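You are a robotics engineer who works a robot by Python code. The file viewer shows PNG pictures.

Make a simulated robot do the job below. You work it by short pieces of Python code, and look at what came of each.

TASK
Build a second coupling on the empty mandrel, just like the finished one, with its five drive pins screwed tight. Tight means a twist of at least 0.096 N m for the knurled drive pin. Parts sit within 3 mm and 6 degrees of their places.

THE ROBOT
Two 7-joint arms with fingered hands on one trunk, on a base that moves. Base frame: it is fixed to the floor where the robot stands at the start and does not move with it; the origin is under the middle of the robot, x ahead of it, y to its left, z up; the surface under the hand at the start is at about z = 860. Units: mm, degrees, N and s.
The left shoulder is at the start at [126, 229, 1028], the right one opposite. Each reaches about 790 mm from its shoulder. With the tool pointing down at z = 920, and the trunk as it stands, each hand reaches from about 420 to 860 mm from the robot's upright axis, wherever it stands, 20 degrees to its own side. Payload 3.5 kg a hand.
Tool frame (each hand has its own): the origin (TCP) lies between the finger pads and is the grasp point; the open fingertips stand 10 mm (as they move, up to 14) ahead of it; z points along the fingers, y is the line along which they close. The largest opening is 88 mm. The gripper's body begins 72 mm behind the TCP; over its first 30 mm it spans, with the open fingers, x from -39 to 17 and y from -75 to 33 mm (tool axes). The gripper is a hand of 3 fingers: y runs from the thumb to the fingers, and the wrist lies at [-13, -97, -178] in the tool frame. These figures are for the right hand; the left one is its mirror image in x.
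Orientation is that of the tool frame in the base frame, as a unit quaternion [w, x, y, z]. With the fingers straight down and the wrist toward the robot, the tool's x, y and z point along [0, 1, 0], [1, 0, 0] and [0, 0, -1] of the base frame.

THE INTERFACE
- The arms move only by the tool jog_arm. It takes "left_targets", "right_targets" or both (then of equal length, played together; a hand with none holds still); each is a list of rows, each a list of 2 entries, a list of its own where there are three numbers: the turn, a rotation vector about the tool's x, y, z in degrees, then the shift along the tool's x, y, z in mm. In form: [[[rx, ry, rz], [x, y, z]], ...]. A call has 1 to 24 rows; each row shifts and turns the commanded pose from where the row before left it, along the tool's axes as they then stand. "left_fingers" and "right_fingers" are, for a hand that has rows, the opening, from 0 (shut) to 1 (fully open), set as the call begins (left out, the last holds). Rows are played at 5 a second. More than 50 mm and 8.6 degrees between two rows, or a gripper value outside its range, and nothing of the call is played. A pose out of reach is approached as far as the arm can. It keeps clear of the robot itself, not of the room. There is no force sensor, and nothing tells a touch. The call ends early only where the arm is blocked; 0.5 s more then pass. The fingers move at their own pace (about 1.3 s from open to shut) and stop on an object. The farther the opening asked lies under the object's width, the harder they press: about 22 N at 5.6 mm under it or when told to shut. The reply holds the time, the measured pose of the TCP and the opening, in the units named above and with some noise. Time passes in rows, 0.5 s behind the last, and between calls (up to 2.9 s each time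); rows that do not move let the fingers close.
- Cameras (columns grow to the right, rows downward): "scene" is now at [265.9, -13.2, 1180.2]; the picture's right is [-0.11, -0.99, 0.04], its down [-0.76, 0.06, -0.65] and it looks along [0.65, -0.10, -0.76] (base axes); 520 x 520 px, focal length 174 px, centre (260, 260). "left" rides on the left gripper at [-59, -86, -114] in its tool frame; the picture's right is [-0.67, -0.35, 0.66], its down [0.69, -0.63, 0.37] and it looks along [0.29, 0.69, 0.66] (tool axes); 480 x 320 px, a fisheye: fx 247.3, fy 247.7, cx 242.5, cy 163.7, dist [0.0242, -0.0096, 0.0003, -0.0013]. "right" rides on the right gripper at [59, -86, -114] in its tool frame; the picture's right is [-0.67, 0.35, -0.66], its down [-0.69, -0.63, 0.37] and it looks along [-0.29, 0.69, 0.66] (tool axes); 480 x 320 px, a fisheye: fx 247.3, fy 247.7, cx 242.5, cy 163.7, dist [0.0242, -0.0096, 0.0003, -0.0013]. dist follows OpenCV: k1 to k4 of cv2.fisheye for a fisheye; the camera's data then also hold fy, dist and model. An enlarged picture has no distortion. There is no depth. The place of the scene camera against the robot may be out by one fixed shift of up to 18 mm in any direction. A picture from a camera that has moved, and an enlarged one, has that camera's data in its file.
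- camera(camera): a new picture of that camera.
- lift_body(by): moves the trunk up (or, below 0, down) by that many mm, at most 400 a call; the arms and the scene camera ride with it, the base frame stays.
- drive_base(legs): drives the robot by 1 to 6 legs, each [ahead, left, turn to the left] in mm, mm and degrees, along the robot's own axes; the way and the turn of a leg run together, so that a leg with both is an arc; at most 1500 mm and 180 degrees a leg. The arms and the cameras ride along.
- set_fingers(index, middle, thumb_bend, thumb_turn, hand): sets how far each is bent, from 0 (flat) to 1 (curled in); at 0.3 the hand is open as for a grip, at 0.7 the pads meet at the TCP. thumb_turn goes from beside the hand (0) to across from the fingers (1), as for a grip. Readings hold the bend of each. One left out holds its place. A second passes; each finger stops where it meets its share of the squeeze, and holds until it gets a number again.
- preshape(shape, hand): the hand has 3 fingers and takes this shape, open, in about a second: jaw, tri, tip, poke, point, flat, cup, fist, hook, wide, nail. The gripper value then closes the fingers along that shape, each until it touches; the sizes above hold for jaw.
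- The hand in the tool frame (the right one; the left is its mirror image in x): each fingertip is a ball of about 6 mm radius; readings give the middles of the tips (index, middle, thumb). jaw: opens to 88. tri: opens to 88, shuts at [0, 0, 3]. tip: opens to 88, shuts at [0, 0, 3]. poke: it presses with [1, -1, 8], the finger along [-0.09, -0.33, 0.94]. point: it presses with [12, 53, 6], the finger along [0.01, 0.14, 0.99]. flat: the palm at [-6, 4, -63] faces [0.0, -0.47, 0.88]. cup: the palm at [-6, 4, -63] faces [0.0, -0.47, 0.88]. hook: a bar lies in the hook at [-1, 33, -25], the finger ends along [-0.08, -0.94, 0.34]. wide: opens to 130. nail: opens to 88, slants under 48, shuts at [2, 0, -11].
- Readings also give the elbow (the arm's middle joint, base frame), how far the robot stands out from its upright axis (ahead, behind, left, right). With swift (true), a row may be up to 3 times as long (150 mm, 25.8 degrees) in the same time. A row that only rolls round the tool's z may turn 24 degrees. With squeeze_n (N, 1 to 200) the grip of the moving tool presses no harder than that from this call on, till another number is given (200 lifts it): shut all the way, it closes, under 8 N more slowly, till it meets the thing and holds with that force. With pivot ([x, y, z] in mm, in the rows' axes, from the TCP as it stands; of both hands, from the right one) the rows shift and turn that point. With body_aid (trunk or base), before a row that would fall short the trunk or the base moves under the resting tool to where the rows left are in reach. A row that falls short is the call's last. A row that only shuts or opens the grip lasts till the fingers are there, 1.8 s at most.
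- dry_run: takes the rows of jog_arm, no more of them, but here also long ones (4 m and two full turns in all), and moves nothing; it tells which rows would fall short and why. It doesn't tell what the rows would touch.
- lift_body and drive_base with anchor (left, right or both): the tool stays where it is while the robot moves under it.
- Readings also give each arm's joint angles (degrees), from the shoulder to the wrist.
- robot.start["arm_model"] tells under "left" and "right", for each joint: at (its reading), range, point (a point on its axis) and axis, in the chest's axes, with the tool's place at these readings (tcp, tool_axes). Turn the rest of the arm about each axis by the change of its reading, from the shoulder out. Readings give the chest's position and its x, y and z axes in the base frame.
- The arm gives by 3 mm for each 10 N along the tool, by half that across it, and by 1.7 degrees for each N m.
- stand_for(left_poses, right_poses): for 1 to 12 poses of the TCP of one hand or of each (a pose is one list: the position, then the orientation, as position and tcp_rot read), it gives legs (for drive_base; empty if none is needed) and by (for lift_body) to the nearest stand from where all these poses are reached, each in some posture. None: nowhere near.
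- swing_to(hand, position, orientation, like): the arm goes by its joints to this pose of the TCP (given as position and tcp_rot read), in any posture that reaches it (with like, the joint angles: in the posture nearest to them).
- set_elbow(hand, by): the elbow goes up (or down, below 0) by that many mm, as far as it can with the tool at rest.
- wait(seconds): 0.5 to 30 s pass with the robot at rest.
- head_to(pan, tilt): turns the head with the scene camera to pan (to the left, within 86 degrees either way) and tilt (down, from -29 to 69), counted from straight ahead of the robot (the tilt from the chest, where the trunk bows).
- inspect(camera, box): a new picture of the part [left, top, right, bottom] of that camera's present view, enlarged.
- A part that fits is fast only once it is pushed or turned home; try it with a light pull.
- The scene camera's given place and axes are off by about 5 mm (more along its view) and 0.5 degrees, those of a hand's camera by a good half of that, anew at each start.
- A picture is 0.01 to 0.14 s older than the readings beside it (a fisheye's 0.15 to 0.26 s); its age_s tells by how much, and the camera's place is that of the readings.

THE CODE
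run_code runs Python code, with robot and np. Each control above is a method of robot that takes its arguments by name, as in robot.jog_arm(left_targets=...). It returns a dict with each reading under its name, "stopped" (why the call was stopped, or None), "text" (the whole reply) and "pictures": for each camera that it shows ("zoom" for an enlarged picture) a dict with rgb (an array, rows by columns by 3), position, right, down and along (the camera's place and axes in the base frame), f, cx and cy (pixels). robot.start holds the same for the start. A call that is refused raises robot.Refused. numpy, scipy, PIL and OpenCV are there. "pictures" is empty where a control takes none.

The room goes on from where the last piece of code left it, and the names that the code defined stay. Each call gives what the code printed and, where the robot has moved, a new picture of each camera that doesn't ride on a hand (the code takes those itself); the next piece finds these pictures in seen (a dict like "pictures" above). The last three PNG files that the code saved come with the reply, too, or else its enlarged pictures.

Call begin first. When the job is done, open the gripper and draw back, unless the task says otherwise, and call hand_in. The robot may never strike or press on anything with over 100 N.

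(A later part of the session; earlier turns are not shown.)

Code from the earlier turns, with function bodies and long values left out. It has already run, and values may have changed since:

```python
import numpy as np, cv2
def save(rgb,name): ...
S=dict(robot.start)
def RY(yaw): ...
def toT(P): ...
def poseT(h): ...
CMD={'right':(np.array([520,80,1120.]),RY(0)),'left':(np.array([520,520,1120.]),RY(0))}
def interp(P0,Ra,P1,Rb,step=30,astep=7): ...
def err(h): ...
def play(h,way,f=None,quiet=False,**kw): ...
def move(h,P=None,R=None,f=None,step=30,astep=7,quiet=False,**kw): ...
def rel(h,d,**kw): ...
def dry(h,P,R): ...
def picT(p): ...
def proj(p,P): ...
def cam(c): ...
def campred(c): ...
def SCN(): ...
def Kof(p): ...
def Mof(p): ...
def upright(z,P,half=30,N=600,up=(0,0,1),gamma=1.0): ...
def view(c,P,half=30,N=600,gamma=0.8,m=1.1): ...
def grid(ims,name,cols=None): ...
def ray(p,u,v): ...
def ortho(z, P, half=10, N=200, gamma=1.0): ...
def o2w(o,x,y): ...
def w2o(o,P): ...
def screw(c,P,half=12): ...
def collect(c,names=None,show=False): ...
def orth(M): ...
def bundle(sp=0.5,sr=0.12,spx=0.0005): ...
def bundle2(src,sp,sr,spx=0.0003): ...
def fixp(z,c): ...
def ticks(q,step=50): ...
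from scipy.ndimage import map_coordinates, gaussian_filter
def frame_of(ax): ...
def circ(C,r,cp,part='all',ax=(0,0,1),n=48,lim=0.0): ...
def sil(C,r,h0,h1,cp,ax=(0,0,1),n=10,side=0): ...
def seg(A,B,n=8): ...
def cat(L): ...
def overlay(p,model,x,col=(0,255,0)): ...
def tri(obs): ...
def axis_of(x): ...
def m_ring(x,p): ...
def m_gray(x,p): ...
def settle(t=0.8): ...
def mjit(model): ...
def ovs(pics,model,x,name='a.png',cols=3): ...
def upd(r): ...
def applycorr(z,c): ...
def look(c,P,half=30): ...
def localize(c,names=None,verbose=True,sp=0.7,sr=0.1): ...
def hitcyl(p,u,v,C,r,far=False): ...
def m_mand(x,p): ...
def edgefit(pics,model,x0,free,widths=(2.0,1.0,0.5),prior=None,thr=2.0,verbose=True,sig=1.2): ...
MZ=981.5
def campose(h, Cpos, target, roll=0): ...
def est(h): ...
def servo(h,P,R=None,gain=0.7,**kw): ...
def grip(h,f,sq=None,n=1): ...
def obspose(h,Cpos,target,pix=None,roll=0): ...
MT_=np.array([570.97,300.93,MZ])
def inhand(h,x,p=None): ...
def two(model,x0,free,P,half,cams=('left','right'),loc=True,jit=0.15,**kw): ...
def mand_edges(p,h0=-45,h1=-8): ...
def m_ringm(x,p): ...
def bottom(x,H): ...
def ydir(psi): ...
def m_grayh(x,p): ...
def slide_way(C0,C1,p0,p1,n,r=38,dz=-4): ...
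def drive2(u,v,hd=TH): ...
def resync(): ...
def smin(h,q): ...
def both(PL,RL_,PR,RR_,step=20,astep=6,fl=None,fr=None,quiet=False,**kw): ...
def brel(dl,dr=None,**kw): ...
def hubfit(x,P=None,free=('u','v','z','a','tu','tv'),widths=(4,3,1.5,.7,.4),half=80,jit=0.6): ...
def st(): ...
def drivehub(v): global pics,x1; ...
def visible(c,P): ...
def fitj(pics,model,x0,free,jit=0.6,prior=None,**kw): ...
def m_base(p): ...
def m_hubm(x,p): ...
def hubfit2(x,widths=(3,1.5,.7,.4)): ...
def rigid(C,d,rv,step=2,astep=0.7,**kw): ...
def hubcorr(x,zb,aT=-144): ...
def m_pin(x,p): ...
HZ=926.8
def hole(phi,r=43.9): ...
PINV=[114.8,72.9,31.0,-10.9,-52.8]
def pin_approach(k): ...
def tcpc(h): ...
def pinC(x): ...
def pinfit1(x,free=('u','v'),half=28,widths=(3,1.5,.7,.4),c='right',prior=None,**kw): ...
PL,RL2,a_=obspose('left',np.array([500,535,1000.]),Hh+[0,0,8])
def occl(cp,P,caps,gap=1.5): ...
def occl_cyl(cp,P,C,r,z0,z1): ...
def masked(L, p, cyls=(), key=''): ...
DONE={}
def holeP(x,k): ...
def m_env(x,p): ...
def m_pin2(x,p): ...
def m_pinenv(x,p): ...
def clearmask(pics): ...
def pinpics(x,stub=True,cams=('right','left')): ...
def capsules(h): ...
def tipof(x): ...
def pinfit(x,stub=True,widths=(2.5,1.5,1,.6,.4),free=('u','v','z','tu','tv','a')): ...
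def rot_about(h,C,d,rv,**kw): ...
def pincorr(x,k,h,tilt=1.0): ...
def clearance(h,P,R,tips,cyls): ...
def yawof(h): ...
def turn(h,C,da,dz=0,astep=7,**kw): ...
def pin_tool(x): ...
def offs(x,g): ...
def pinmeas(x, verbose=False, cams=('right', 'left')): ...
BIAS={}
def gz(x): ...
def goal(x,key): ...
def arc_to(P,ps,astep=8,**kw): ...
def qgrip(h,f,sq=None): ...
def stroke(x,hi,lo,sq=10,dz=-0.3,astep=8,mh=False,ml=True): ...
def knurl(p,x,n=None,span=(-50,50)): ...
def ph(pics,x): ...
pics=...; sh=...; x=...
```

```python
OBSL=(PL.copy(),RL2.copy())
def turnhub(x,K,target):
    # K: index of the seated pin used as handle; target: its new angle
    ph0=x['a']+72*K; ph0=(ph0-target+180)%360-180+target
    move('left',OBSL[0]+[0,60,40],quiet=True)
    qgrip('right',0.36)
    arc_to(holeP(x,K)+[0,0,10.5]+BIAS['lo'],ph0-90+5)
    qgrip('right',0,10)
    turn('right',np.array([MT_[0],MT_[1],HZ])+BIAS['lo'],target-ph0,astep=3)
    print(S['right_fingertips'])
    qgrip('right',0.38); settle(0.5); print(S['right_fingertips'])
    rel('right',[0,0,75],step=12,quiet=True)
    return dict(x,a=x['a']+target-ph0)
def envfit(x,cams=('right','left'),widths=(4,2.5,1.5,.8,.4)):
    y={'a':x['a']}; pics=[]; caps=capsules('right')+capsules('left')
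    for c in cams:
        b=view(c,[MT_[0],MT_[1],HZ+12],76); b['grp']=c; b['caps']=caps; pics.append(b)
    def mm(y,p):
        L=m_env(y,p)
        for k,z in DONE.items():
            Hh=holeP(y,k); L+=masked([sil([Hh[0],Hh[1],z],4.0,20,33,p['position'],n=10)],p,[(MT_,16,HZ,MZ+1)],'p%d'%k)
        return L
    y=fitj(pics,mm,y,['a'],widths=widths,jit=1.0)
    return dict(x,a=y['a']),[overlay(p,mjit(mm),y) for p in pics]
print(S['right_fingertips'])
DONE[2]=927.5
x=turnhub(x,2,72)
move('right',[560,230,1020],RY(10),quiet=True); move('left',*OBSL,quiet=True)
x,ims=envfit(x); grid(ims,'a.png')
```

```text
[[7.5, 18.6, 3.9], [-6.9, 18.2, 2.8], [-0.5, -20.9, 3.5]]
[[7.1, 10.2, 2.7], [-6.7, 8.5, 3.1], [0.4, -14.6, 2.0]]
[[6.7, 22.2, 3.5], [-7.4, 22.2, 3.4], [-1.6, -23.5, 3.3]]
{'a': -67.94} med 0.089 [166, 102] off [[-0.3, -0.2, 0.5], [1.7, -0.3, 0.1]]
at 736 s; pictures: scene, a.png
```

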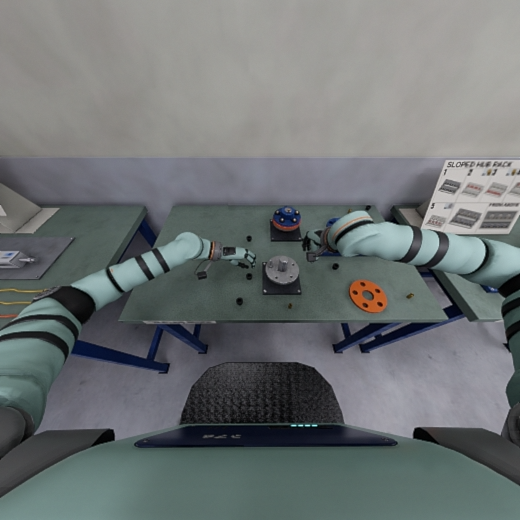

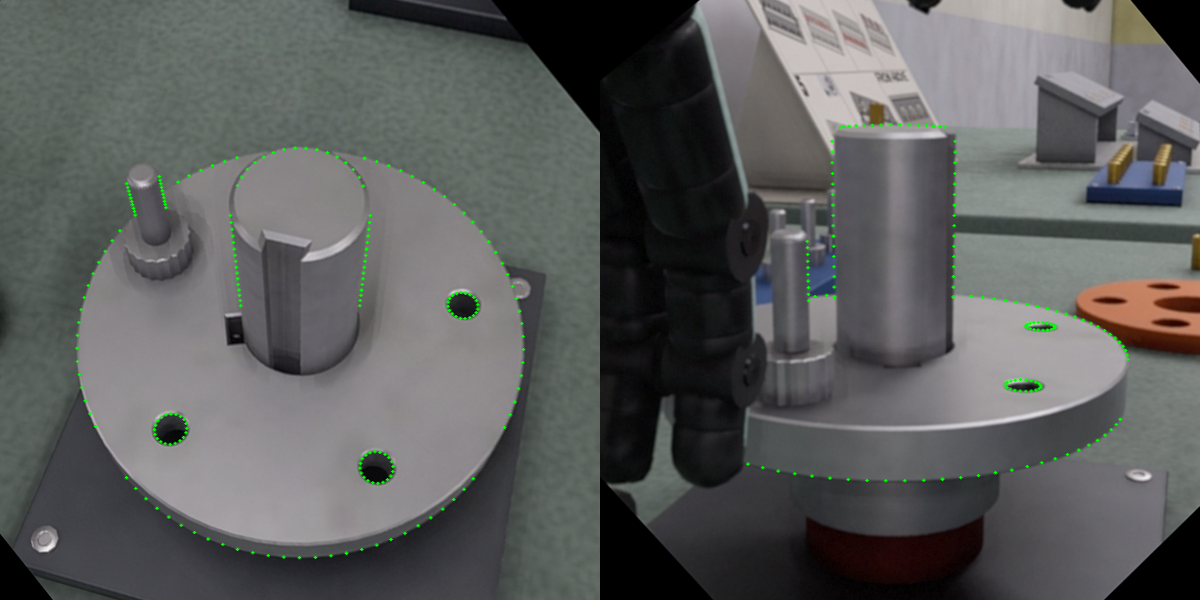

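```python
XA=dict(x)
def fetch_pin(k,K):
    xx,a=pin_approach(k)
    assert abs(xx['u']-700.7)<4 and abs(xx['v']-PINV[k])<4 and xx['_n'][0]>40
    rel('right',pinC(xx)+[0,0,12]-tcpc('right'),step=4,quiet=True)
    xx,a=pinfit1(xx,('u','v','z'),prior=dict(z=(888.4,0.7)))
    rel('right',pinC(xx)+[0.5,0,9.2]-tcpc('right'),step=2,quiet=True)
    grip('right',0,10)
    rel('right',[0,0,14],step=3,quiet=True)
    xx,b=pinfit1(dict(xx,z=xx['z']+13.5),('u','v','z','tu','tv'),prior=dict(z=(xx['z']+13.5,1.0)))
    R=CMD['right'][1]; pt=R.T@(pinC(xx)-tcpc('right')); at=R.T@axis_of(xx); print('pin in tool',pt,S['right_fingertips'])
    assert 7<pt[2]<12.5 and S['right_gripper_width']>6 and xx['_n'][0]>25, 'grip doubtful'
    rel('right',[0,0,100],step=20,quiet=True)
    Hh=holeP(XA,K); ps=(XA['a']+72*K)%360-90
    move('right',Hh+[0,0,95],RY(ps),quiet=True); move('right',Hh+[0,0,26],step=15,quiet=True)
    R=CMD['right'][1]; C=tcpc('right')+R@pt; ax=R@at
    y=dict(XA,u=C[0],v=C[1],z=C[2],tu=57.3*ax[0]/ax[2],tv=57.3*ax[1]/ax[2]); y.pop('skip',None)
    y,pics=pinfit(y,widths=(3,2,1.5,1,.6,.4)); print('tip',tipof(y)-holeP(y,K),S['right_fingertips'])
    return y,pics
K=3
x,pics=fetch_pin(1,K)
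ovs([pics[0],pics[2]],m_pinenv,x,cols=2)
```

```text
{'u': 701.16, 'v': 73.35} med 0.064 [66] off [[0.0, 0.0, 0.0]]
{'u': 699.37, 'v': 74.97, 'z': 888.86} med 0.05 [68] off [[0.0, -0.0, 0.0]]
grip right 0 w 8.5 [[8.1, 9.8, 3.7], [-7.8, 9.9, 2.7], [1.2, -13.3, 2.9]] 
{'u': 699.83, 'v': 73.86, 'z': 901.84, 'tu': 0.35, 'tv': 0.23} med 0.053 [58] off [[0.0, 0.0, -0.0]]
pin in tool [ 0.38 -0.79  9.19] [[8.1, 9.8, 3.7], [-6.6, 10.0, 2.4], [1.2, -13.3, 2.9]]
{'u': 534.45, 'v': 323.37, 'z': 946.39, 'tu': -0.38, 'tv': 0.59, 'a': -67.88} med 0.085 [46, 115, 52, 63] off [[0.2, -0.4, 1.0], [1.4, -1.3, -0.3]]
tip [ 0.76 -0.8  12.19] [[7.6, 10.7, 2.2], [-7.1, 9.7, 3.2], [1.2, -13.3, 2.9]]
at 754 s; pictures: scene, a.png
```

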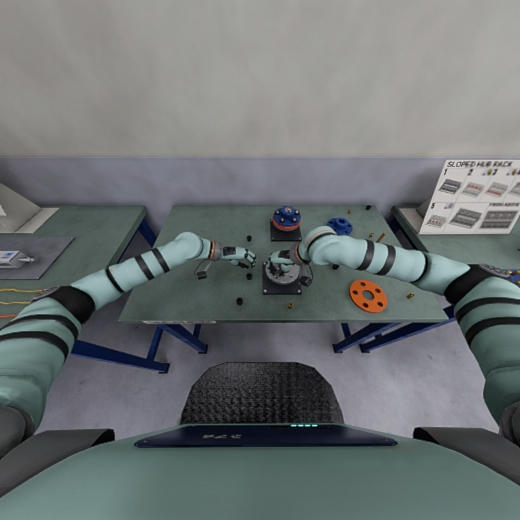

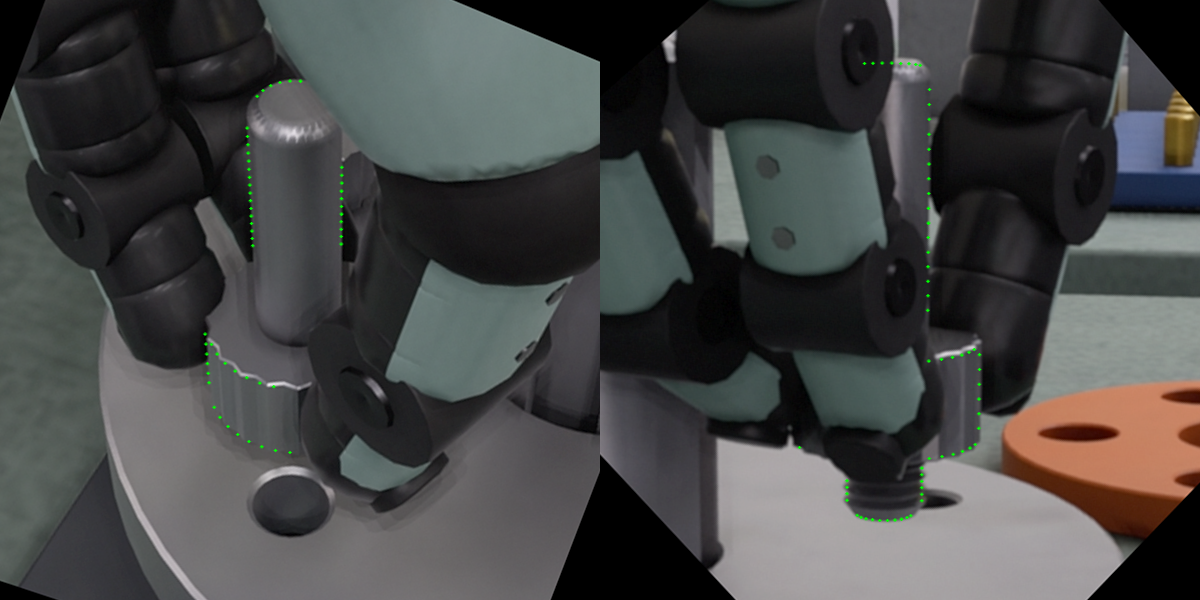

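```python
def insert_pin(x,K):
    for h,tl in((3.0,1.0),(1.5,0.7),(1.5,0.7),(1.5,0.7)):
        x=pincorr(x,K,h,tl); x,pics=pinfit(x); e=tipof(x)-holeP(x,K); print('tip',e)
        if h<2 and np.abs(e[:2]).max()<0.4 and max(abs(x['tu']),abs(x['tv']))<1.5: break
    assert np.abs(e[:2]).max()<0.7
    rel('right',[0,0,-(e[2]+2.8)],step=0.8,quiet=True)
    x,pics=pinfit(dict(x,z=HZ+5.6),stub=False); e=tipof(x)-holeP(x,K); print('tip in',e)
    assert e[2]<-1.0 and np.abs(e[:2]).max()<0.8, 'not in'
    off=pinC(x)-(tcpc('right')-offs(x,'right')); ph0=(x['a']+72*K)%360
    turn('right',CMD['right'][0]+off,ph0-124-yawof('right'),dz=-0.2,astep=4)
    grip('right',0.3)
    x,pics=pinfit(x,stub=False); e=tipof(x)-holeP(x,K); print('tip free',e)
    return x,pics
x,pics=insert_pin(x,K)
ovs([pics[0],pics[2]],m_pinenv,x,cols=2)
```

```text
{'u': 533.17, 'v': 323.95, 'z': 936.99, 'tu': 0.13, 'tv': -0.0, 'a': -68.03} med 0.089 [48, 94, 50, 51] off [[0.7, 0.9, -0.2], [1.4, -0.9, -0.1]]
tip [-0.64 -0.24  2.79]
{'u': 534.1, 'v': 323.03, 'z': 934.78, 'tu': -0.11, 'tv': 0.1, 'a': -68.09} med 0.087 [55, 99, 51, 42] off [[0.8, -0.2, -0.2], [1.4, -1.1, -0.1]]
tip [ 0.29 -1.21  0.58]
{'u': 533.2, 'v': 324.22, 'z': 935.3, 'tu': -0.13, 'tv': 0.03, 'a': -68.18} med 0.082 [53, 91, 60, 42] off [[0.7, -0.1, -0.3], [1.5, -0.9, -0.1]]
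tip [-0.64 -0.07  1.1 ]
{'u': 533.35, 'v': 325.38, 'z': 935.93, 'tu': -0.06, 'tv': 0.04, 'a': -68.11} med 0.081 [53, 96, 56, 40] off [[0.6, -0.1, 0.4], [1.4, -0.9, -0.1]]
tip [-0.47  1.14  1.73]
Traceback (most recent call last):
  File "code86", line 15, in <module>
    x,pics=insert_pin(x,K)
           ~~~~~~~~~~^^^^^
  File "code86", line 6, in insert_pin
    assert np.abs(e[:2]).max()<0.7
           ^^^^^^^^^^^^^^^^^^^^^^^
AssertionError
at 760 s; pictures: scene, 1339_zoom.png, 1340_zoom.png, 1341_zoom.png
```

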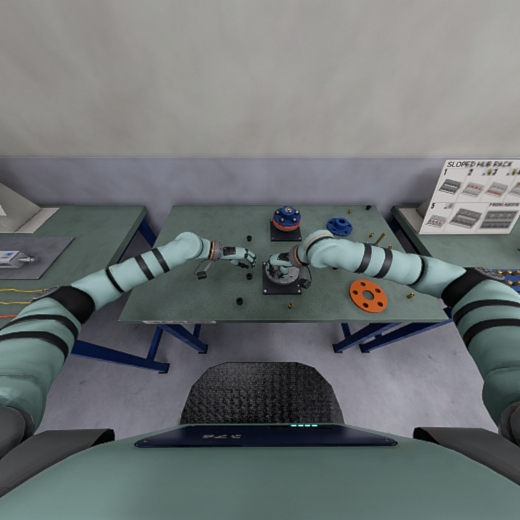

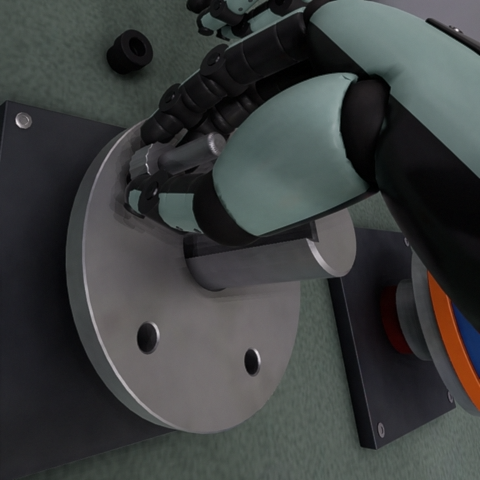

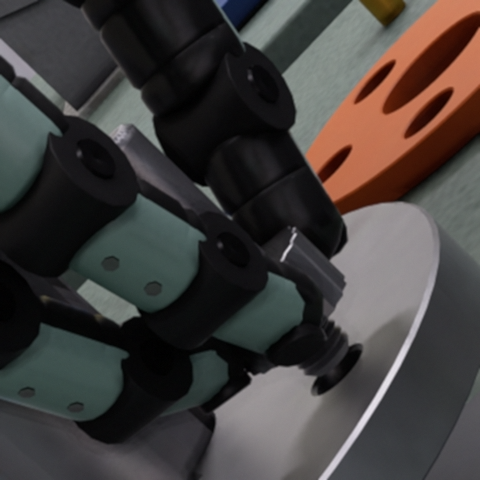

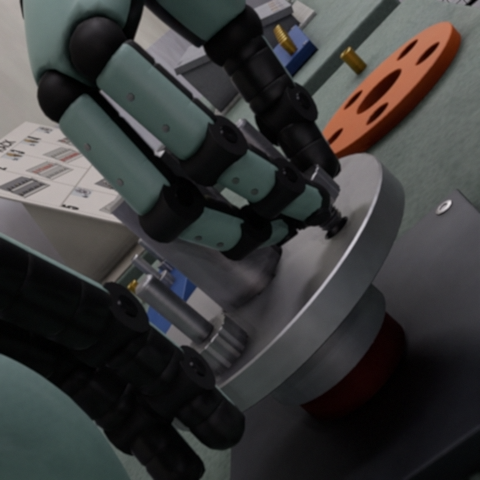

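```python
def insert_pin(x,K,first=True):
    global X_
    if first:
        x=pincorr(x,K,2.5,1.0)
    for it in range(7):
        x,pics=pinfit(x); X_=x; e=tipof(x)-holeP(x,K); print('tip',e)
        if np.linalg.norm(e[:2])<0.65 and max(abs(x['tu']),abs(x['tv']))<2: break
        if max(abs(x['tu']),abs(x['tv']))>1.5: x=pincorr(x,K,2.0,0.8); continue
        d=np.r_[-0.6*e[:2],0 if 1<e[2]<3 else 0.6*(2-e[2])]; rel('right',d,quiet=True); x=dict(x,u=x['u']+d[0],v=x['v']+d[1],z=x['z']+d[2])
    assert np.linalg.norm(e[:2])<1.0
    rel('right',[-0.5*e[0],-0.5*e[1],-(e[2]+2.8)],step=0.8,quiet=True)
    x,pics=pinfit(dict(x,z=HZ+6),stub=False); X_=x; e=tipof(x)-holeP(x,K); print('tip in',e)
    assert e[2]<-1.0 and np.abs(e[:2]).max()<0.8, 'not in'
    off=pinC(x)-(tcpc('right')-offs(x,'right')); ph0=(x['a']+72*K)%360
    turn('right',CMD['right'][0]+off,ph0-124-yawof('right'),dz=-0.2,astep=4)
    grip('right',0.3)
    x,pics=pinfit(x,stub=False); X_=x; e=tipof(x)-holeP(x,K); print('tip free',e)
    return x,pics
x=dict(x,u=533.35,v=325.38,z=935.9,tu=0,tv=0)
x,pics=insert_pin(x,K,False)
ovs([pics[0],pics[2]],m_pinenv,x,cols=2)
```

```text
{'u': 533.36, 'v': 325.33, 'z': 935.99, 'tu': -0.04, 'tv': 0.05, 'a': -68.11} med 0.082 [57, 92, 55, 40] off [[0.6, -0.1, 0.4], [1.4, -0.9, -0.1]]
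tip [-0.46  1.08  1.79]
{'u': 534.63, 'v': 323.9, 'z': 936.84, 'tu': 1.31, 'tv': -1.02, 'a': -68.07} med 0.075 [53, 99, 61, 45] off [[1.2, 1.0, 1.7], [1.6, -1.3, -0.3]]
tip [ 0.65 -0.18  2.65]
{'u': 534.07, 'v': 323.56, 'z': 935.84, 'tu': -0.58, 'tv': 0.46, 'a': -68.16} med 0.094 [51, 96, 46, 57] off [[-0.1, -1.0, 0.9], [1.5, -1.4, -0.3]]
tip [ 0.3  -0.76  1.64]
{'u': 534.17, 'v': 323.56, 'z': 935.9, 'tu': -0.66, 'tv': 0.43, 'a': -68.08} med 0.088 [55, 95, 53, 47] off [[-0.1, -1.0, 0.9], [1.5, -1.0, -0.2]]
tip [ 0.44 -0.71  1.7 ]
{'u': 533.24, 'v': 324.83, 'z': 936.39, 'tu': -0.68, 'tv': 0.39, 'a': -68.32} med 0.083 [54, 95, 51, 49] off [[0.3, 0.5, 1.0], [1.5, -1.1, -0.2]]
tip [-0.58  0.41  2.19]
{'u': 534.06, 'v': 323.92, 'z': 936.11, 'tu': 1.2, 'tv': -0.89, 'a': -68.12} med 0.073 [51, 98, 53, 54] off [[-0.2, 0.0, 1.6], [1.6, -1.1, -0.2]]
tip [ 0.07 -0.21  1.91]
{'u': 533.93, 'v': 324.19, 'z': 932.24, 'tu': 0.31, 'tv': 0.15, 'a': -68.18} med 0.08 [51, 98, 31, 43] off [[0.8, -0.0, 0.0], [1.4, -1.1, -0.2]]
tip in [ 0.04 -0.11 -1.96]
grip right 0.3 w 28.8 [[8.0, 19.1, 3.4], [-7.0, 19.5, 2.9], [0.3, -19.7, 2.5]] 
{'u': 533.68, 'v': 324.13, 'z': 932.39, 'tu': 0.28, 'tv': -0.21, 'a': -68.12} med 0.071 [55, 71, 69, 49] off [[-0.1, 0.4, 0.6], [1.8, -0.8, -0.1]]
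tip free [-0.19 -0.08 -1.81]
at 773 s; pictures: scene, a.png
```

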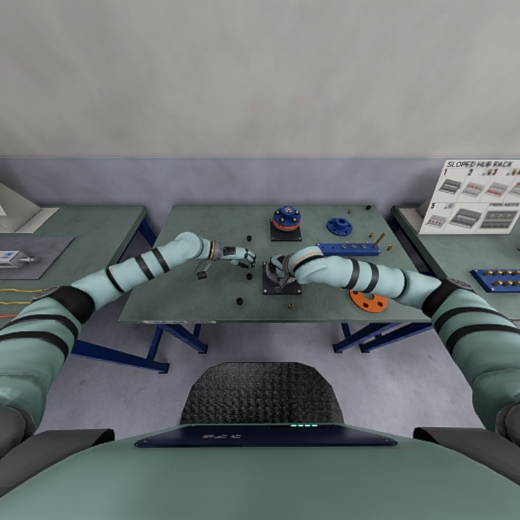

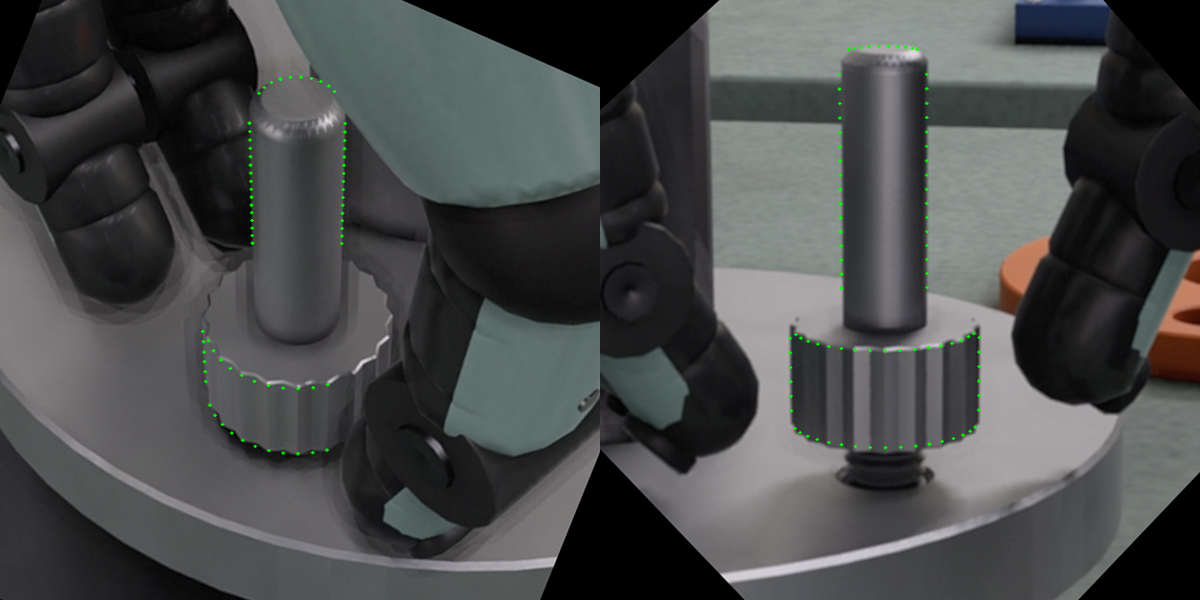

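```python
def stroke(x,hi,lo,sq=10,dz=-0.3,astep=8,mh=False,ml=True,fo=0.32,vb=True):
    arc_to(goal(x,'hi'),hi); e=np.zeros(3)
    if mh:
        x,_=pinmeas(x); BIAS['hi']=CMD['right'][0]-x['tcp']; e=goal(x,'hi')-CMD['right'][0]
        if np.abs(e).max()>0.7: rel('right',e,quiet=True)
    qgrip('right',0,sq); t0=S['right_fingertips']
    arc_to(goal(x,'lo')+[0,0,dz if gz(x)>HZ+9.4 else 0],lo,astep=astep); t1=S['right_fingertips']
    qgrip('right',fo); pics=None
    if S['right_gripper_width']<25: settle(0.8)
    x=dict(x,z=max(x['z']-0.24,HZ+0.8))
    if ml:
        x,pics=pinmeas(x); BIAS['lo']=0.5*BIAS['lo']+0.5*(CMD['right'][0]-x['tcp'])
    fm=lambda t:' '.join('%.0f,%.0f'%(a[0],a[1]) for a in t)
    if ml and vb: print('gap %.2f a %.1f'%(x['z']-HZ,x['a']),x['_n'],e.round(1) if mh else '',fm(t0),'->',fm(t1),ph(pics,x))
    return x,pics
def rundown(x,n,start=False):
    global X_
    if start:
        x,pics=pinmeas(x); b=CMD['right'][0]-x['tcp']; BIAS['lo']=b.copy(); BIAS['hi']=b.copy()
    flat=0
    for i in range(n):
        ph0=(x['a']+72*K)%360; g0=x['z']-HZ
        ml=(i%3==2) or g0<1.45 or i==n-1 or (start and i==0)
        x,p_=stroke(x,ph0-44.6,ph0-124.6,mh=(start and i==0),ml=ml); X_=x
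        if p_:
            pics=p_
            assert x['_n'][2]>35 and x['_n'][0]>35
            if x['z']-HZ<1.1: flat+=1
            if flat>=3: print('seated'); break
    return x,pics
x,pics=rundown(x,11,True)
grid([pics[0],pics[2]],'a.png',2)
```

```text
gap 5.38 a -68.1 [69, 62, 69, 51] [ 0.5 -1.1 -0.2] 8,12 -8,11 0,-13 -> 8,11 -8,10 0,-13 [(11.8, 8.4), (12.2, 3.8)]
gap 4.86 a -67.6 [70, 73, 69, 53]  8,11 -8,11 -1,-13 -> 8,9 -8,10 -0,-13 [(8.3, 7.4), (9.3, 3.8)]
gap 4.15 a -68.0 [64, 70, 69, 54]  6,11 -8,13 0,-13 -> 8,10 -8,11 0,-13 [(0.6, 7.2), (0.1, 3.8)]
gap 3.40 a -68.1 [68, 63, 69, 53]  7,10 -8,12 -0,-12 -> 7,10 -8,12 -0,-12 [(9.6, 7.4), (11.5, 3.4)]
gap 2.91 a -67.7 [73, 65, 70, 36]  8,11 -7,11 0,-12 -> 7,12 -8,10 -1,-12 [(8.6, 7.4), (9.3, 3.2)]
at 865 s; pictures: scene, a.png
```

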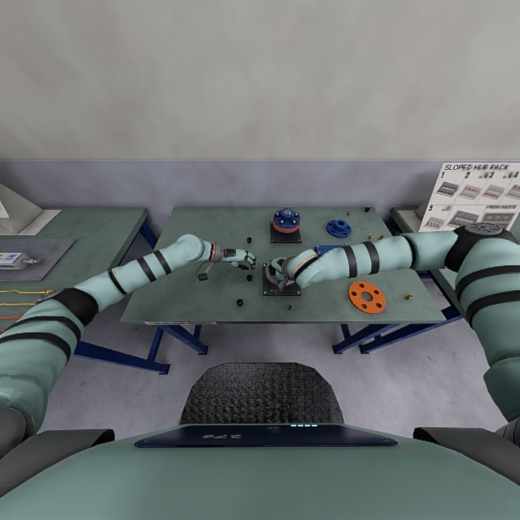

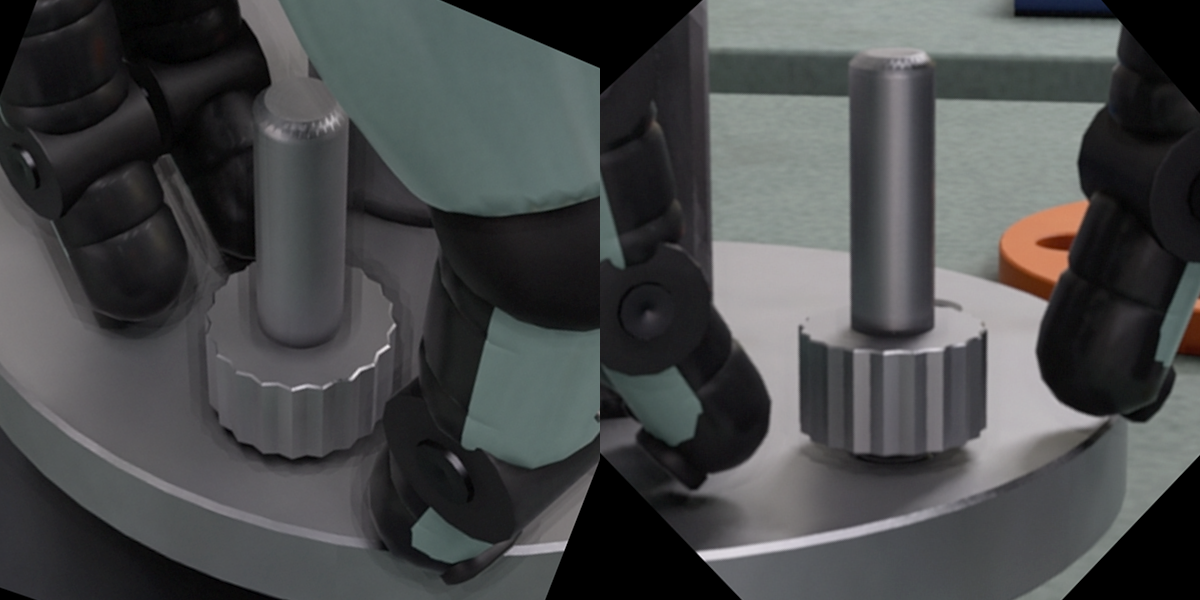

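```python
x,pics=rundown(x,13)
grid([pics[0],pics[2]],'a.png',2)
```

```text
gap 2.03 a -67.7 [64, 68, 73, 41]  8,11 -8,11 1,-13 -> 8,10 -8,10 -1,-12 [(16.7, 7.2), (18.0, 3.4)]
gap 1.20 a -67.1 [73, 68, 75, 39]  7,11 -7,11 1,-13 -> 8,8 -8,11 0,-13 [(2.2, 6.7), (3.2, 2.6)]
gap 1.01 a -67.0 [66, 66, 70, 39]  9,11 -8,11 0,-12 -> 8,10 -8,10 -0,-13 [(18.1, 6.7), (18.8, 3.0)]
gap 0.84 a -67.0 [65, 61, 73, 53]  8,11 -8,11 0,-13 -> 8,10 -7,12 -3,-12 [(6.0, 7.1), (7.4, 2.9)]
gap 0.85 a -65.7 [62, 63, 75, 53]  9,10 -7,11 1,-14 -> 6,6 -7,13 4,-9 [(2.4, 7.7), (5.2, 3.1)]
seated
at 941 s; pictures: scene, a.png
```

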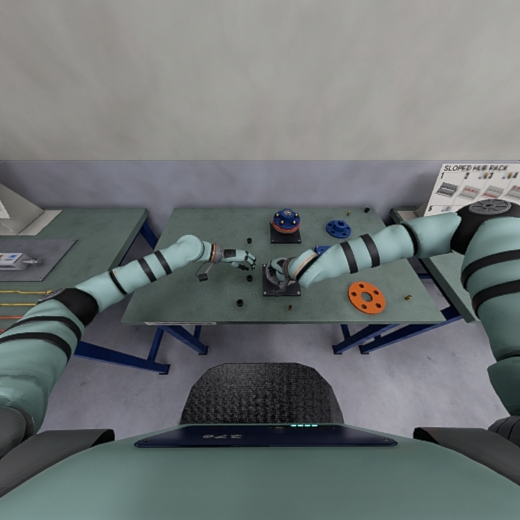

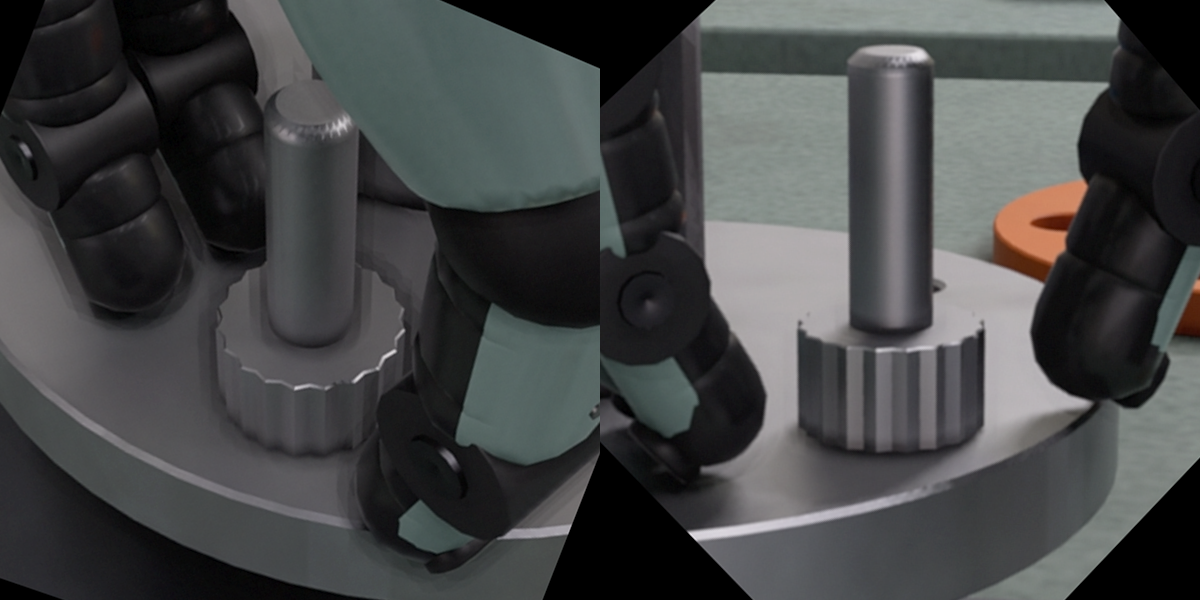

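```python
print(S['right_joint angles'],toT(S['right_elbow']))
def nexthole(x,K):
    DONE[K]=927.6
    x=turnhub(x,K,70)
    move('right',[560,230,1020],RY(10),quiet=True); move('left',*OBSL,quiet=True)
    print(S['right_joint angles'],toT(S['right_elbow']))
    x,ims=envfit(dict(x,a=x['a']+3)); return x,ims
x,ims=nexthole(x,3)
XA=dict(x); K=4
print((x['a']+72*K)%360)
x,pics=fetch_pin(2,K)
grid([ims[0]]+[overlay(p,mjit(m_pinenv),x) for p in(pics[0],pics[2])],'a.png',3)
```

```text
[84.3, 45.8, -102.1, 117.8, 49.1, -63.5, 107.5] [ 429.79   18.82 1259.2 ]
[[7.2, 8.8, 4.1], [-7.9, 11.3, 3.5], [-1.3, -12.0, 1.7]]
[[7.0, 22.9, 3.8], [-7.3, 21.8, 4.0], [-0.9, -22.9, 2.6]]
[86.4, 66.1, -90.3, 125.3, 67.9, -71.4, 101.7] [ 374.81  -57.88 1298.7 ]
{'a': -142.97} med 0.079 [187, 110] off [[-0.8, -1.1, 1.5], [1.4, 1.2, 1.5]]
145.0294490645313
{'u': 700.72, 'v': 31.24} med 0.064 [63] off [[0.0, -0.0, -0.0]]
{'u': 699.68, 'v': 32.11, 'z': 888.52} med 0.051 [67] off [[0.0, -0.0, 0.0]]
grip right 0 w 11.2 [[8.1, 9.2, 2.1], [-6.9, 9.4, 2.4], [-0.6, -14.7, 2.2]] 
{'u': 699.49, 'v': 31.17, 'z': 902.37, 'tu': 1.14, 'tv': -0.33} med 0.071 [52] off [[-0.0, -0.0, 0.0]]
pin in tool [-0.92 -1.93  9.95] [[6.8, 8.7, 3.0], [-8.7, 8.3, 2.6], [0.5, -14.2, 1.8]]
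{'u': 536.83, 'v': 322.7, 'z': 947.72, 'tu': 0.74, 'tv': 0.12, 'a': -142.99} med 0.081 [38, 116, 61, 71] off [[0.6, -0.5, 0.7], [1.2, 0.5, 1.4]]
tip [ 1.69 -3.39 13.52] [[6.9, 8.3, 2.9], [-8.4, 9.3, 2.7], [-0.1, -15.0, 2.0]]
at 979 s; pictures: scene, a.png
```

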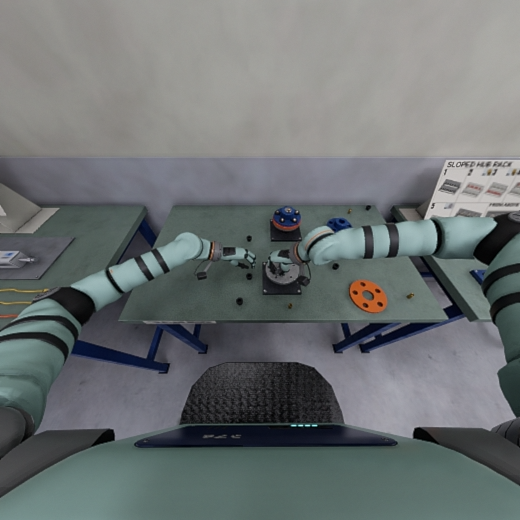

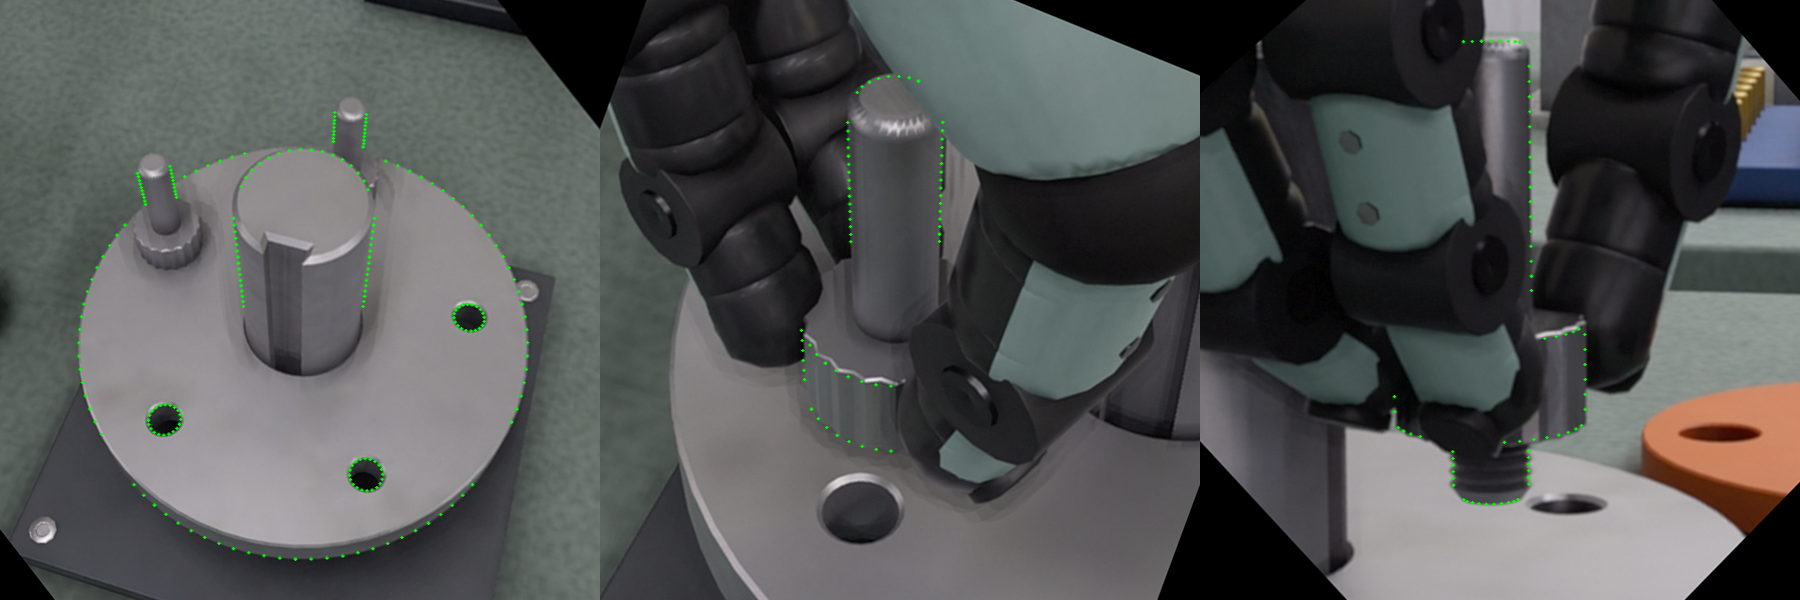

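```python
x,pics=insert_pin(x,K)
ovs([pics[0],pics[2]],m_pinenv,x,cols=2)
```

```text
{'u': 534.45, 'v': 325.58, 'z': 936.74, 'tu': 1.66, 'tv': 0.05, 'a': -143.17} med 0.067 [47, 94, 55, 54] off [[-0.4, -0.9, 1.1], [1.3, 0.7, 1.4]]
tip [-0.89 -0.62  2.54]
{'u': 535.54, 'v': 326.09, 'z': 936.45, 'tu': 0.52, 'tv': -0.38, 'a': -143.21} med 0.07 [49, 95, 57, 53] off [[0.1, 0.0, 0.3], [1.3, 0.5, 1.2]]
tip [ 0.33 -0.08  2.25]
{'u': 535.19, 'v': 326.15, 'z': 932.31, 'tu': 0.16, 'tv': -0.08, 'a': -143.2} med 0.072 [43, 96, 37, 39] off [[0.8, 0.2, 0.6], [1.3, 0.2, 1.3]]
tip in [ 0.04 -0.05 -1.89]
grip right 0.3 w 27.1 [[7.4, 19.3, 2.9], [-7.3, 18.7, 3.0], [0.8, -20.5, 2.2]] 
{'u': 535.06, 'v': 326.46, 'z': 932.31, 'tu': 0.24, 'tv': -0.06, 'a': -143.7} med 0.075 [46, 74, 66, 54] off [[-0.4, -0.6, 0.3], [1.5, 0.4, 1.4]]
tip free [-0.33 -0.05 -1.89]
at 989 s; pictures: scene, a.png
```

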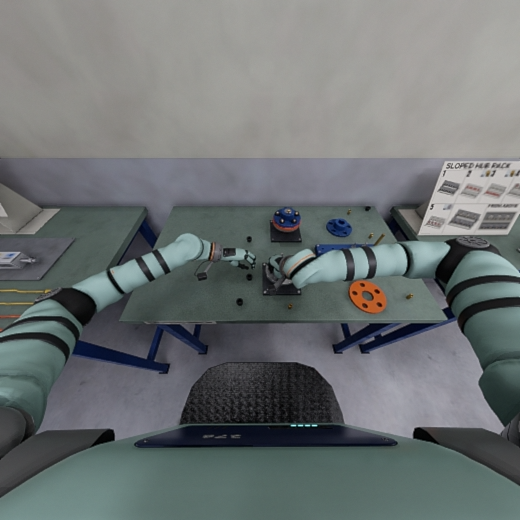

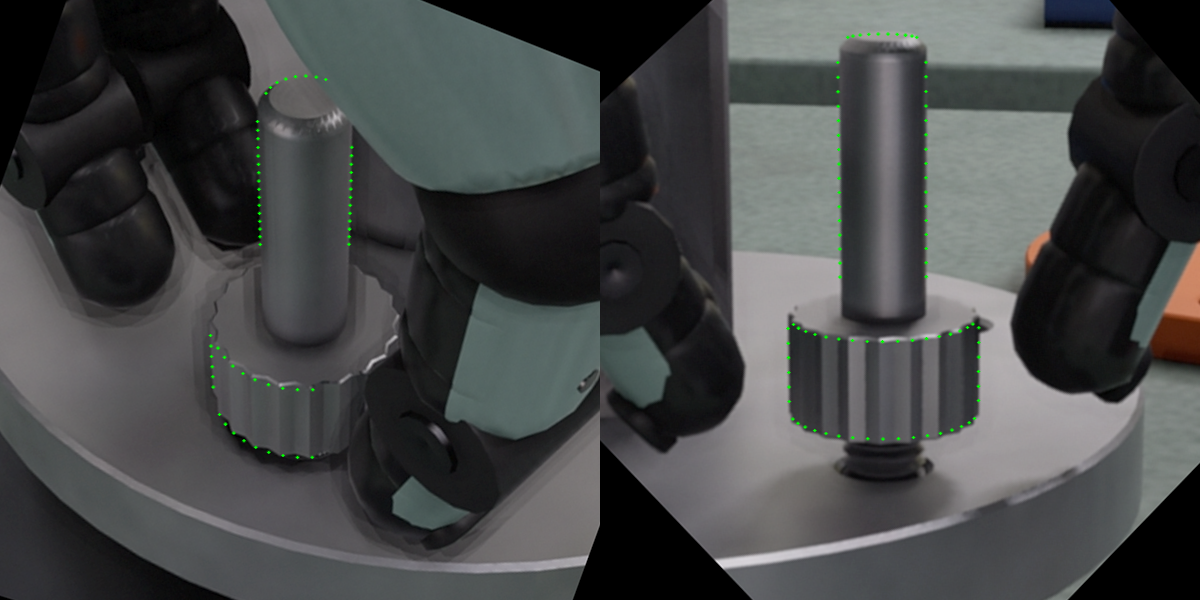

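```python
x,pics=rundown(x,12,True)
save(pics[2]['rgb'][::2,::2],'a.png')
```

```text
gap 5.36 a -144.0 [68, 63, 66, 50] [ 1.2 -0.6  1.2] 8,11 -7,12 -0,-13 -> 7,11 -8,11 1,-12 [(5.0, 8.4), (5.7, 4.0)]
gap 4.91 a -143.1 [69, 71, 74, 37]  8,10 -8,11 1,-13 -> 8,8 -8,11 1,-13 [(17.7, 6.9), (18.4, 3.7)]
gap 4.18 a -142.9 [63, 73, 69, 32]  7,11 -7,10 0,-13 -> 7,10 -7,10 0,-13 [(8.6, 6.8), (9.4, 4.0)]
gap 3.45 a -142.8 [74, 66, 68, 32]  8,11 -8,12 0,-13 -> 8,10 -8,12 -1,-12 [(3.3, 6.8), (4.3, 3.6)]
gap 2.62 a -142.8 [74, 68, 72, 35]  7,11 -7,12 -1,-13 -> 9,9 -7,12 -1,-13 [(18.8, 7.1), (19.9, 3.4)]
at 1091 s; pictures: scene, a.png
```

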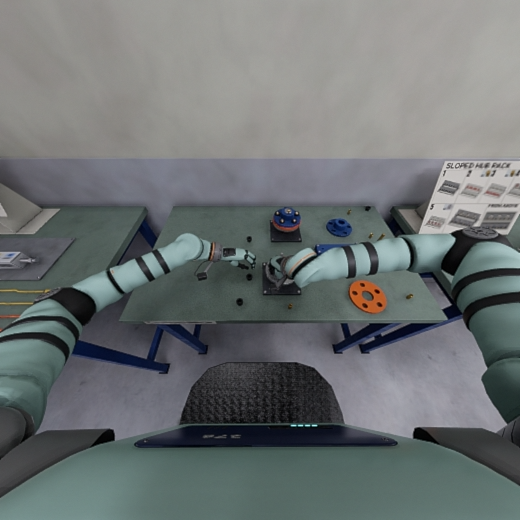

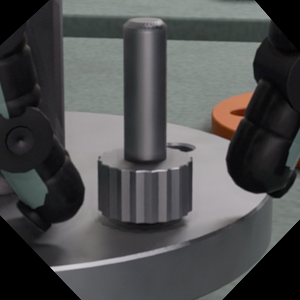

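```python
x,pics=rundown(x,13)
save(pics[2]['rgb'],'a.png'); print(S['right_joint angles'],toT(S['right_elbow']))
```

```text
gap 1.91 a -143.0 [66, 73, 72, 39]  7,11 -7,10 -0,-13 -> 7,10 -8,10 -0,-13 [(9.5, 6.6), (11.0, 3.3)]
gap 1.11 a -142.5 [66, 66, 80, 39]  8,11 -7,10 -1,-12 -> 8,10 -8,10 -1,-13 [(19.7, 6.7), (0.8, 3.7)]
gap 1.06 a -142.6 [69, 67, 79, 39]  7,11 -6,11 0,-11 -> 8,10 -6,11 -3,-11 [(1.3, 6.3), (2.8, 3.4)]
gap 0.96 a -142.5 [64, 61, 78, 47]  7,10 -8,9 0,-7 -> 7,3 -8,10 -9,-5 [(8.6, 6.7), (9.7, 3.8)]
gap 0.89 a -142.8 [72, 64, 77, 42]  7,9 -7,9 0,-7 -> 7,6 -8,10 -10,-4 [(6.5, 6.5), (8.2, 3.4)]
seated
[71.0, 45.3, -86.5, 117.5, 53.4, -76.3, 101.8] [ 410.12    6.   1196.3 ]
at 1167 s; pictures: scene, a.png
```

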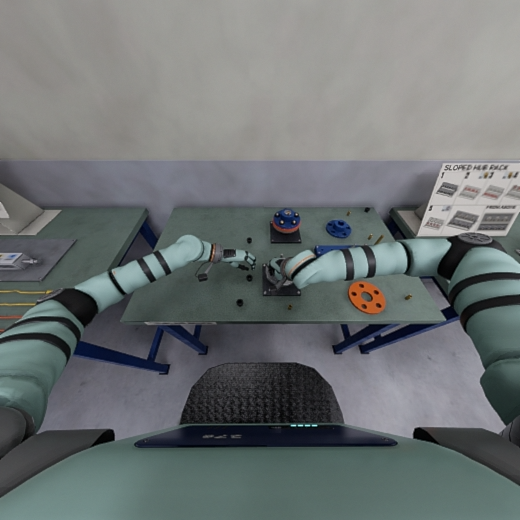

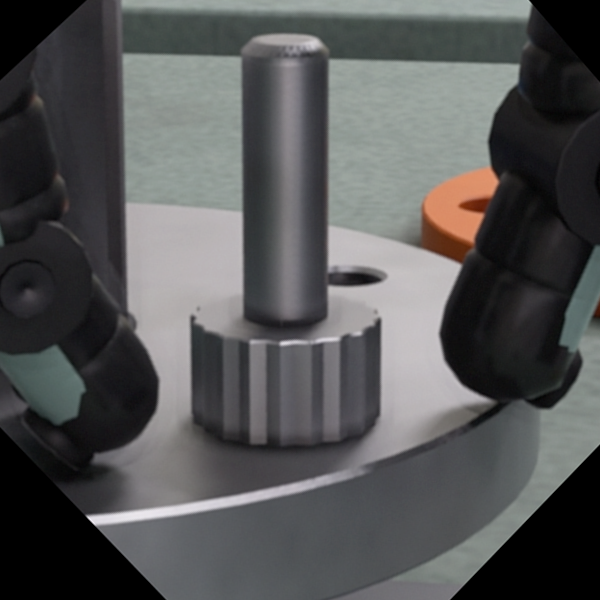

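```python
def turnhub(x,K,target):
    ph0=x['a']+72*K; ph0=(ph0-target+180)%360-180+target
    move('left',OBSL[0]+[0,60,40],quiet=True)
    qgrip('right',0.36)
    arc_to(holeP(x,K)+[0,0,9.2]+BIAS['lo'],ph0-90+5)
    qgrip('right',0,10)
    turn('right',np.array([MT_[0],MT_[1],HZ])+BIAS['lo'],target-ph0,astep=3)
    print(S['right_fingertips'])
    qgrip('right',0.38); settle(0.5)
    rel('right',[0,0,75],step=12,quiet=True)
    return dict(x,a=x['a']+target-ph0)
def gz(x): return max(x['z']+7.5,HZ+8.8)
x,ims=nexthole(x,4)
XA=dict(x); K=0
print((x['a']+72*K)%360)
x,pics=fetch_pin(3,K)
grid([ims[0]]+[overlay(p,mjit(m_pinenv),x) for p in(pics[0],pics[2])],'a.png',3)
```

```text
[[7.6, 9.4, 2.7], [-8.0, 11.4, 3.2], [-0.1, -12.7, 2.9]]
[71.5, 63.5, -72.3, 124.4, 71.1, -82.0, 96.6] [ 366.89  -66.63 1248.2 ]
{'a': -213.74} med 0.085 [175, 101] off [[-1.4, -0.7, 0.6], [1.5, 1.4, 0.4]]
146.26364049395391
{'u': 698.72, 'v': -14.06} med 0.122 [27] off [[-0.0, -0.0, 0.0]]
Traceback (most recent call last):
  File "code94", line 17, in <module>
    x,pics=fetch_pin(3,K)
           ~~~~~~~~~^^^^^
  File "code85", line 5, in fetch_pin
    assert abs(xx['u']-700.7)<4 and abs(xx['v']-PINV[k])<4 and xx['_n'][0]>40
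           ^^^^^^^^^^^^^^^^^^^^^^^^^^^^^^^^^^^^^^^^^^^^^^^^^^^^^^^^^^^^^^^^^^
AssertionError
at 1189 s; pictures: scene, 1783_zoom.png, 1784_zoom.png, 1788_zoom.png
```

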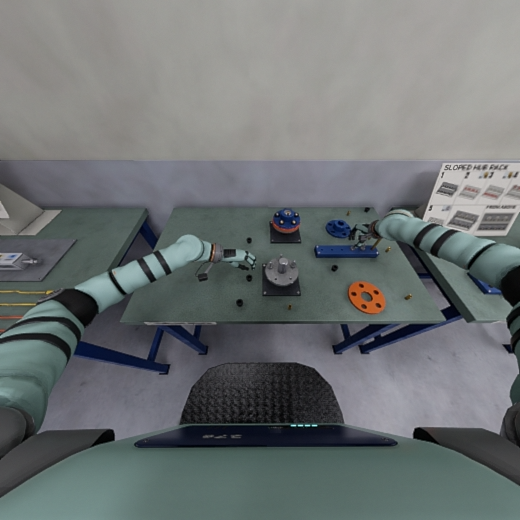

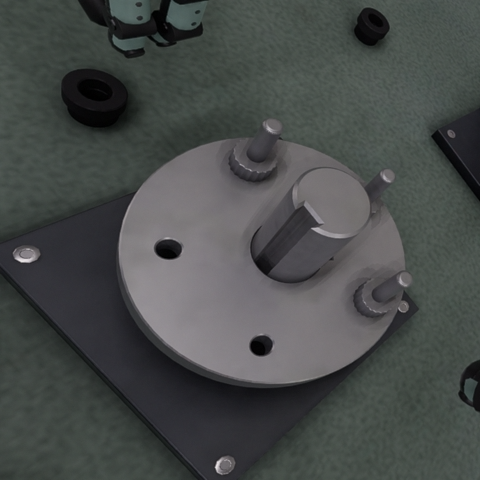

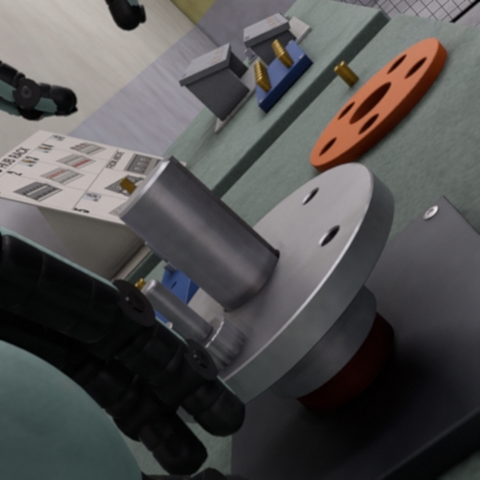

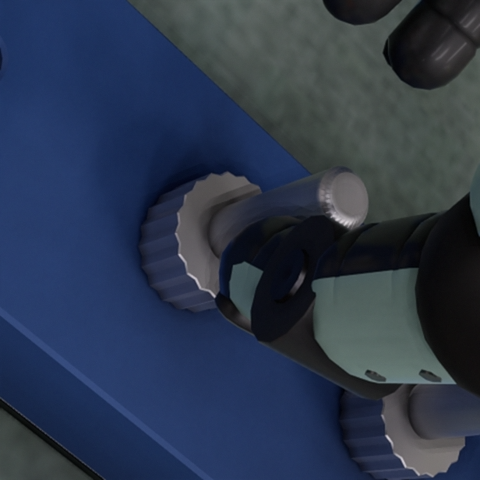

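```python
print(CMD['right'][0],poseT('right')[0],err('right'),S['right_joint angles'],S['stopped'])
r=upd(robot.wait(seconds=0.5)); print(r['text'])
print(dry('right',CMD['right'][0]+[0,0,-20],CMD['right'][1]))
```

```text
[700.7 -10.9 910.4] [710.53  -7.   922.7 ] (array([ 9.83,  3.9 , 12.3 ]), array([0.16, 0.03, 1.45])) [58.6, 63.1, -70.8, 70.3, 79.9, -41.6, 39.1] None
clock: 1189.4
left_position: [692.8, 160.6, 939.1]
left_tcp_rot: [0.235, 0.963, -0.13, -0.03]
left_gripper_width: 7.9
left_shape: tri
left_bend: [0.66, 0.66, 0.67, 1.0]
left_fingertips: [[-7.2, 10.8, 2.5], [7.5, 9.7, 3.2], [-0.5, -10.6, 3.4]]
left_joint angles: [46.0, 43.3, -55.7, 88.1, 128.3, -44.1, -55.5]
left_elbow: [631.0, 576.5, 1102.1]
right_position: [652.3, -281.9, 922.7]
right_tcp_rot: [-0.001, 0.826, 0.564, 0.001]
right_gripper_width: 31.9
right_shape: tri
right_bend: [0.55, 0.56, 0.54, 1.0]
right_fingertips: [[7.2, 21.7, 3.0], [-7.5, 23.1, 3.4], [-0.1, -22.4, 2.5]]
right_joint angles: [58.6, 63.1, -70.8, 70.3, 79.9, -41.6, 39.1]
right_elbow: [287.9, -209.9, 1200.0]
trunk travel left (down, up): [-324.0, 130.0]
robot x, y, heading: [248.3, 305.2, -23.0]
stands out: [656.0, 261.0, 472.0, 523.0]
chest position: [237.2, 312.1, 1249.8]
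chest axes: [[0.9197, -0.3894, -0.0493], [0.3899, 0.9209, 0.0006], [0.0452, -0.0198, 0.9988]]
head pan, tilt: [0.0, 49.9]
every row is in reach
right fingertips at the last pose, as now bent (base frame): [[676.0, -284.0, 899.0], [671.0, -297.0, 899.0], [632.0, -274.0, 900.0]]
at 1189 s; pictures: scene
```

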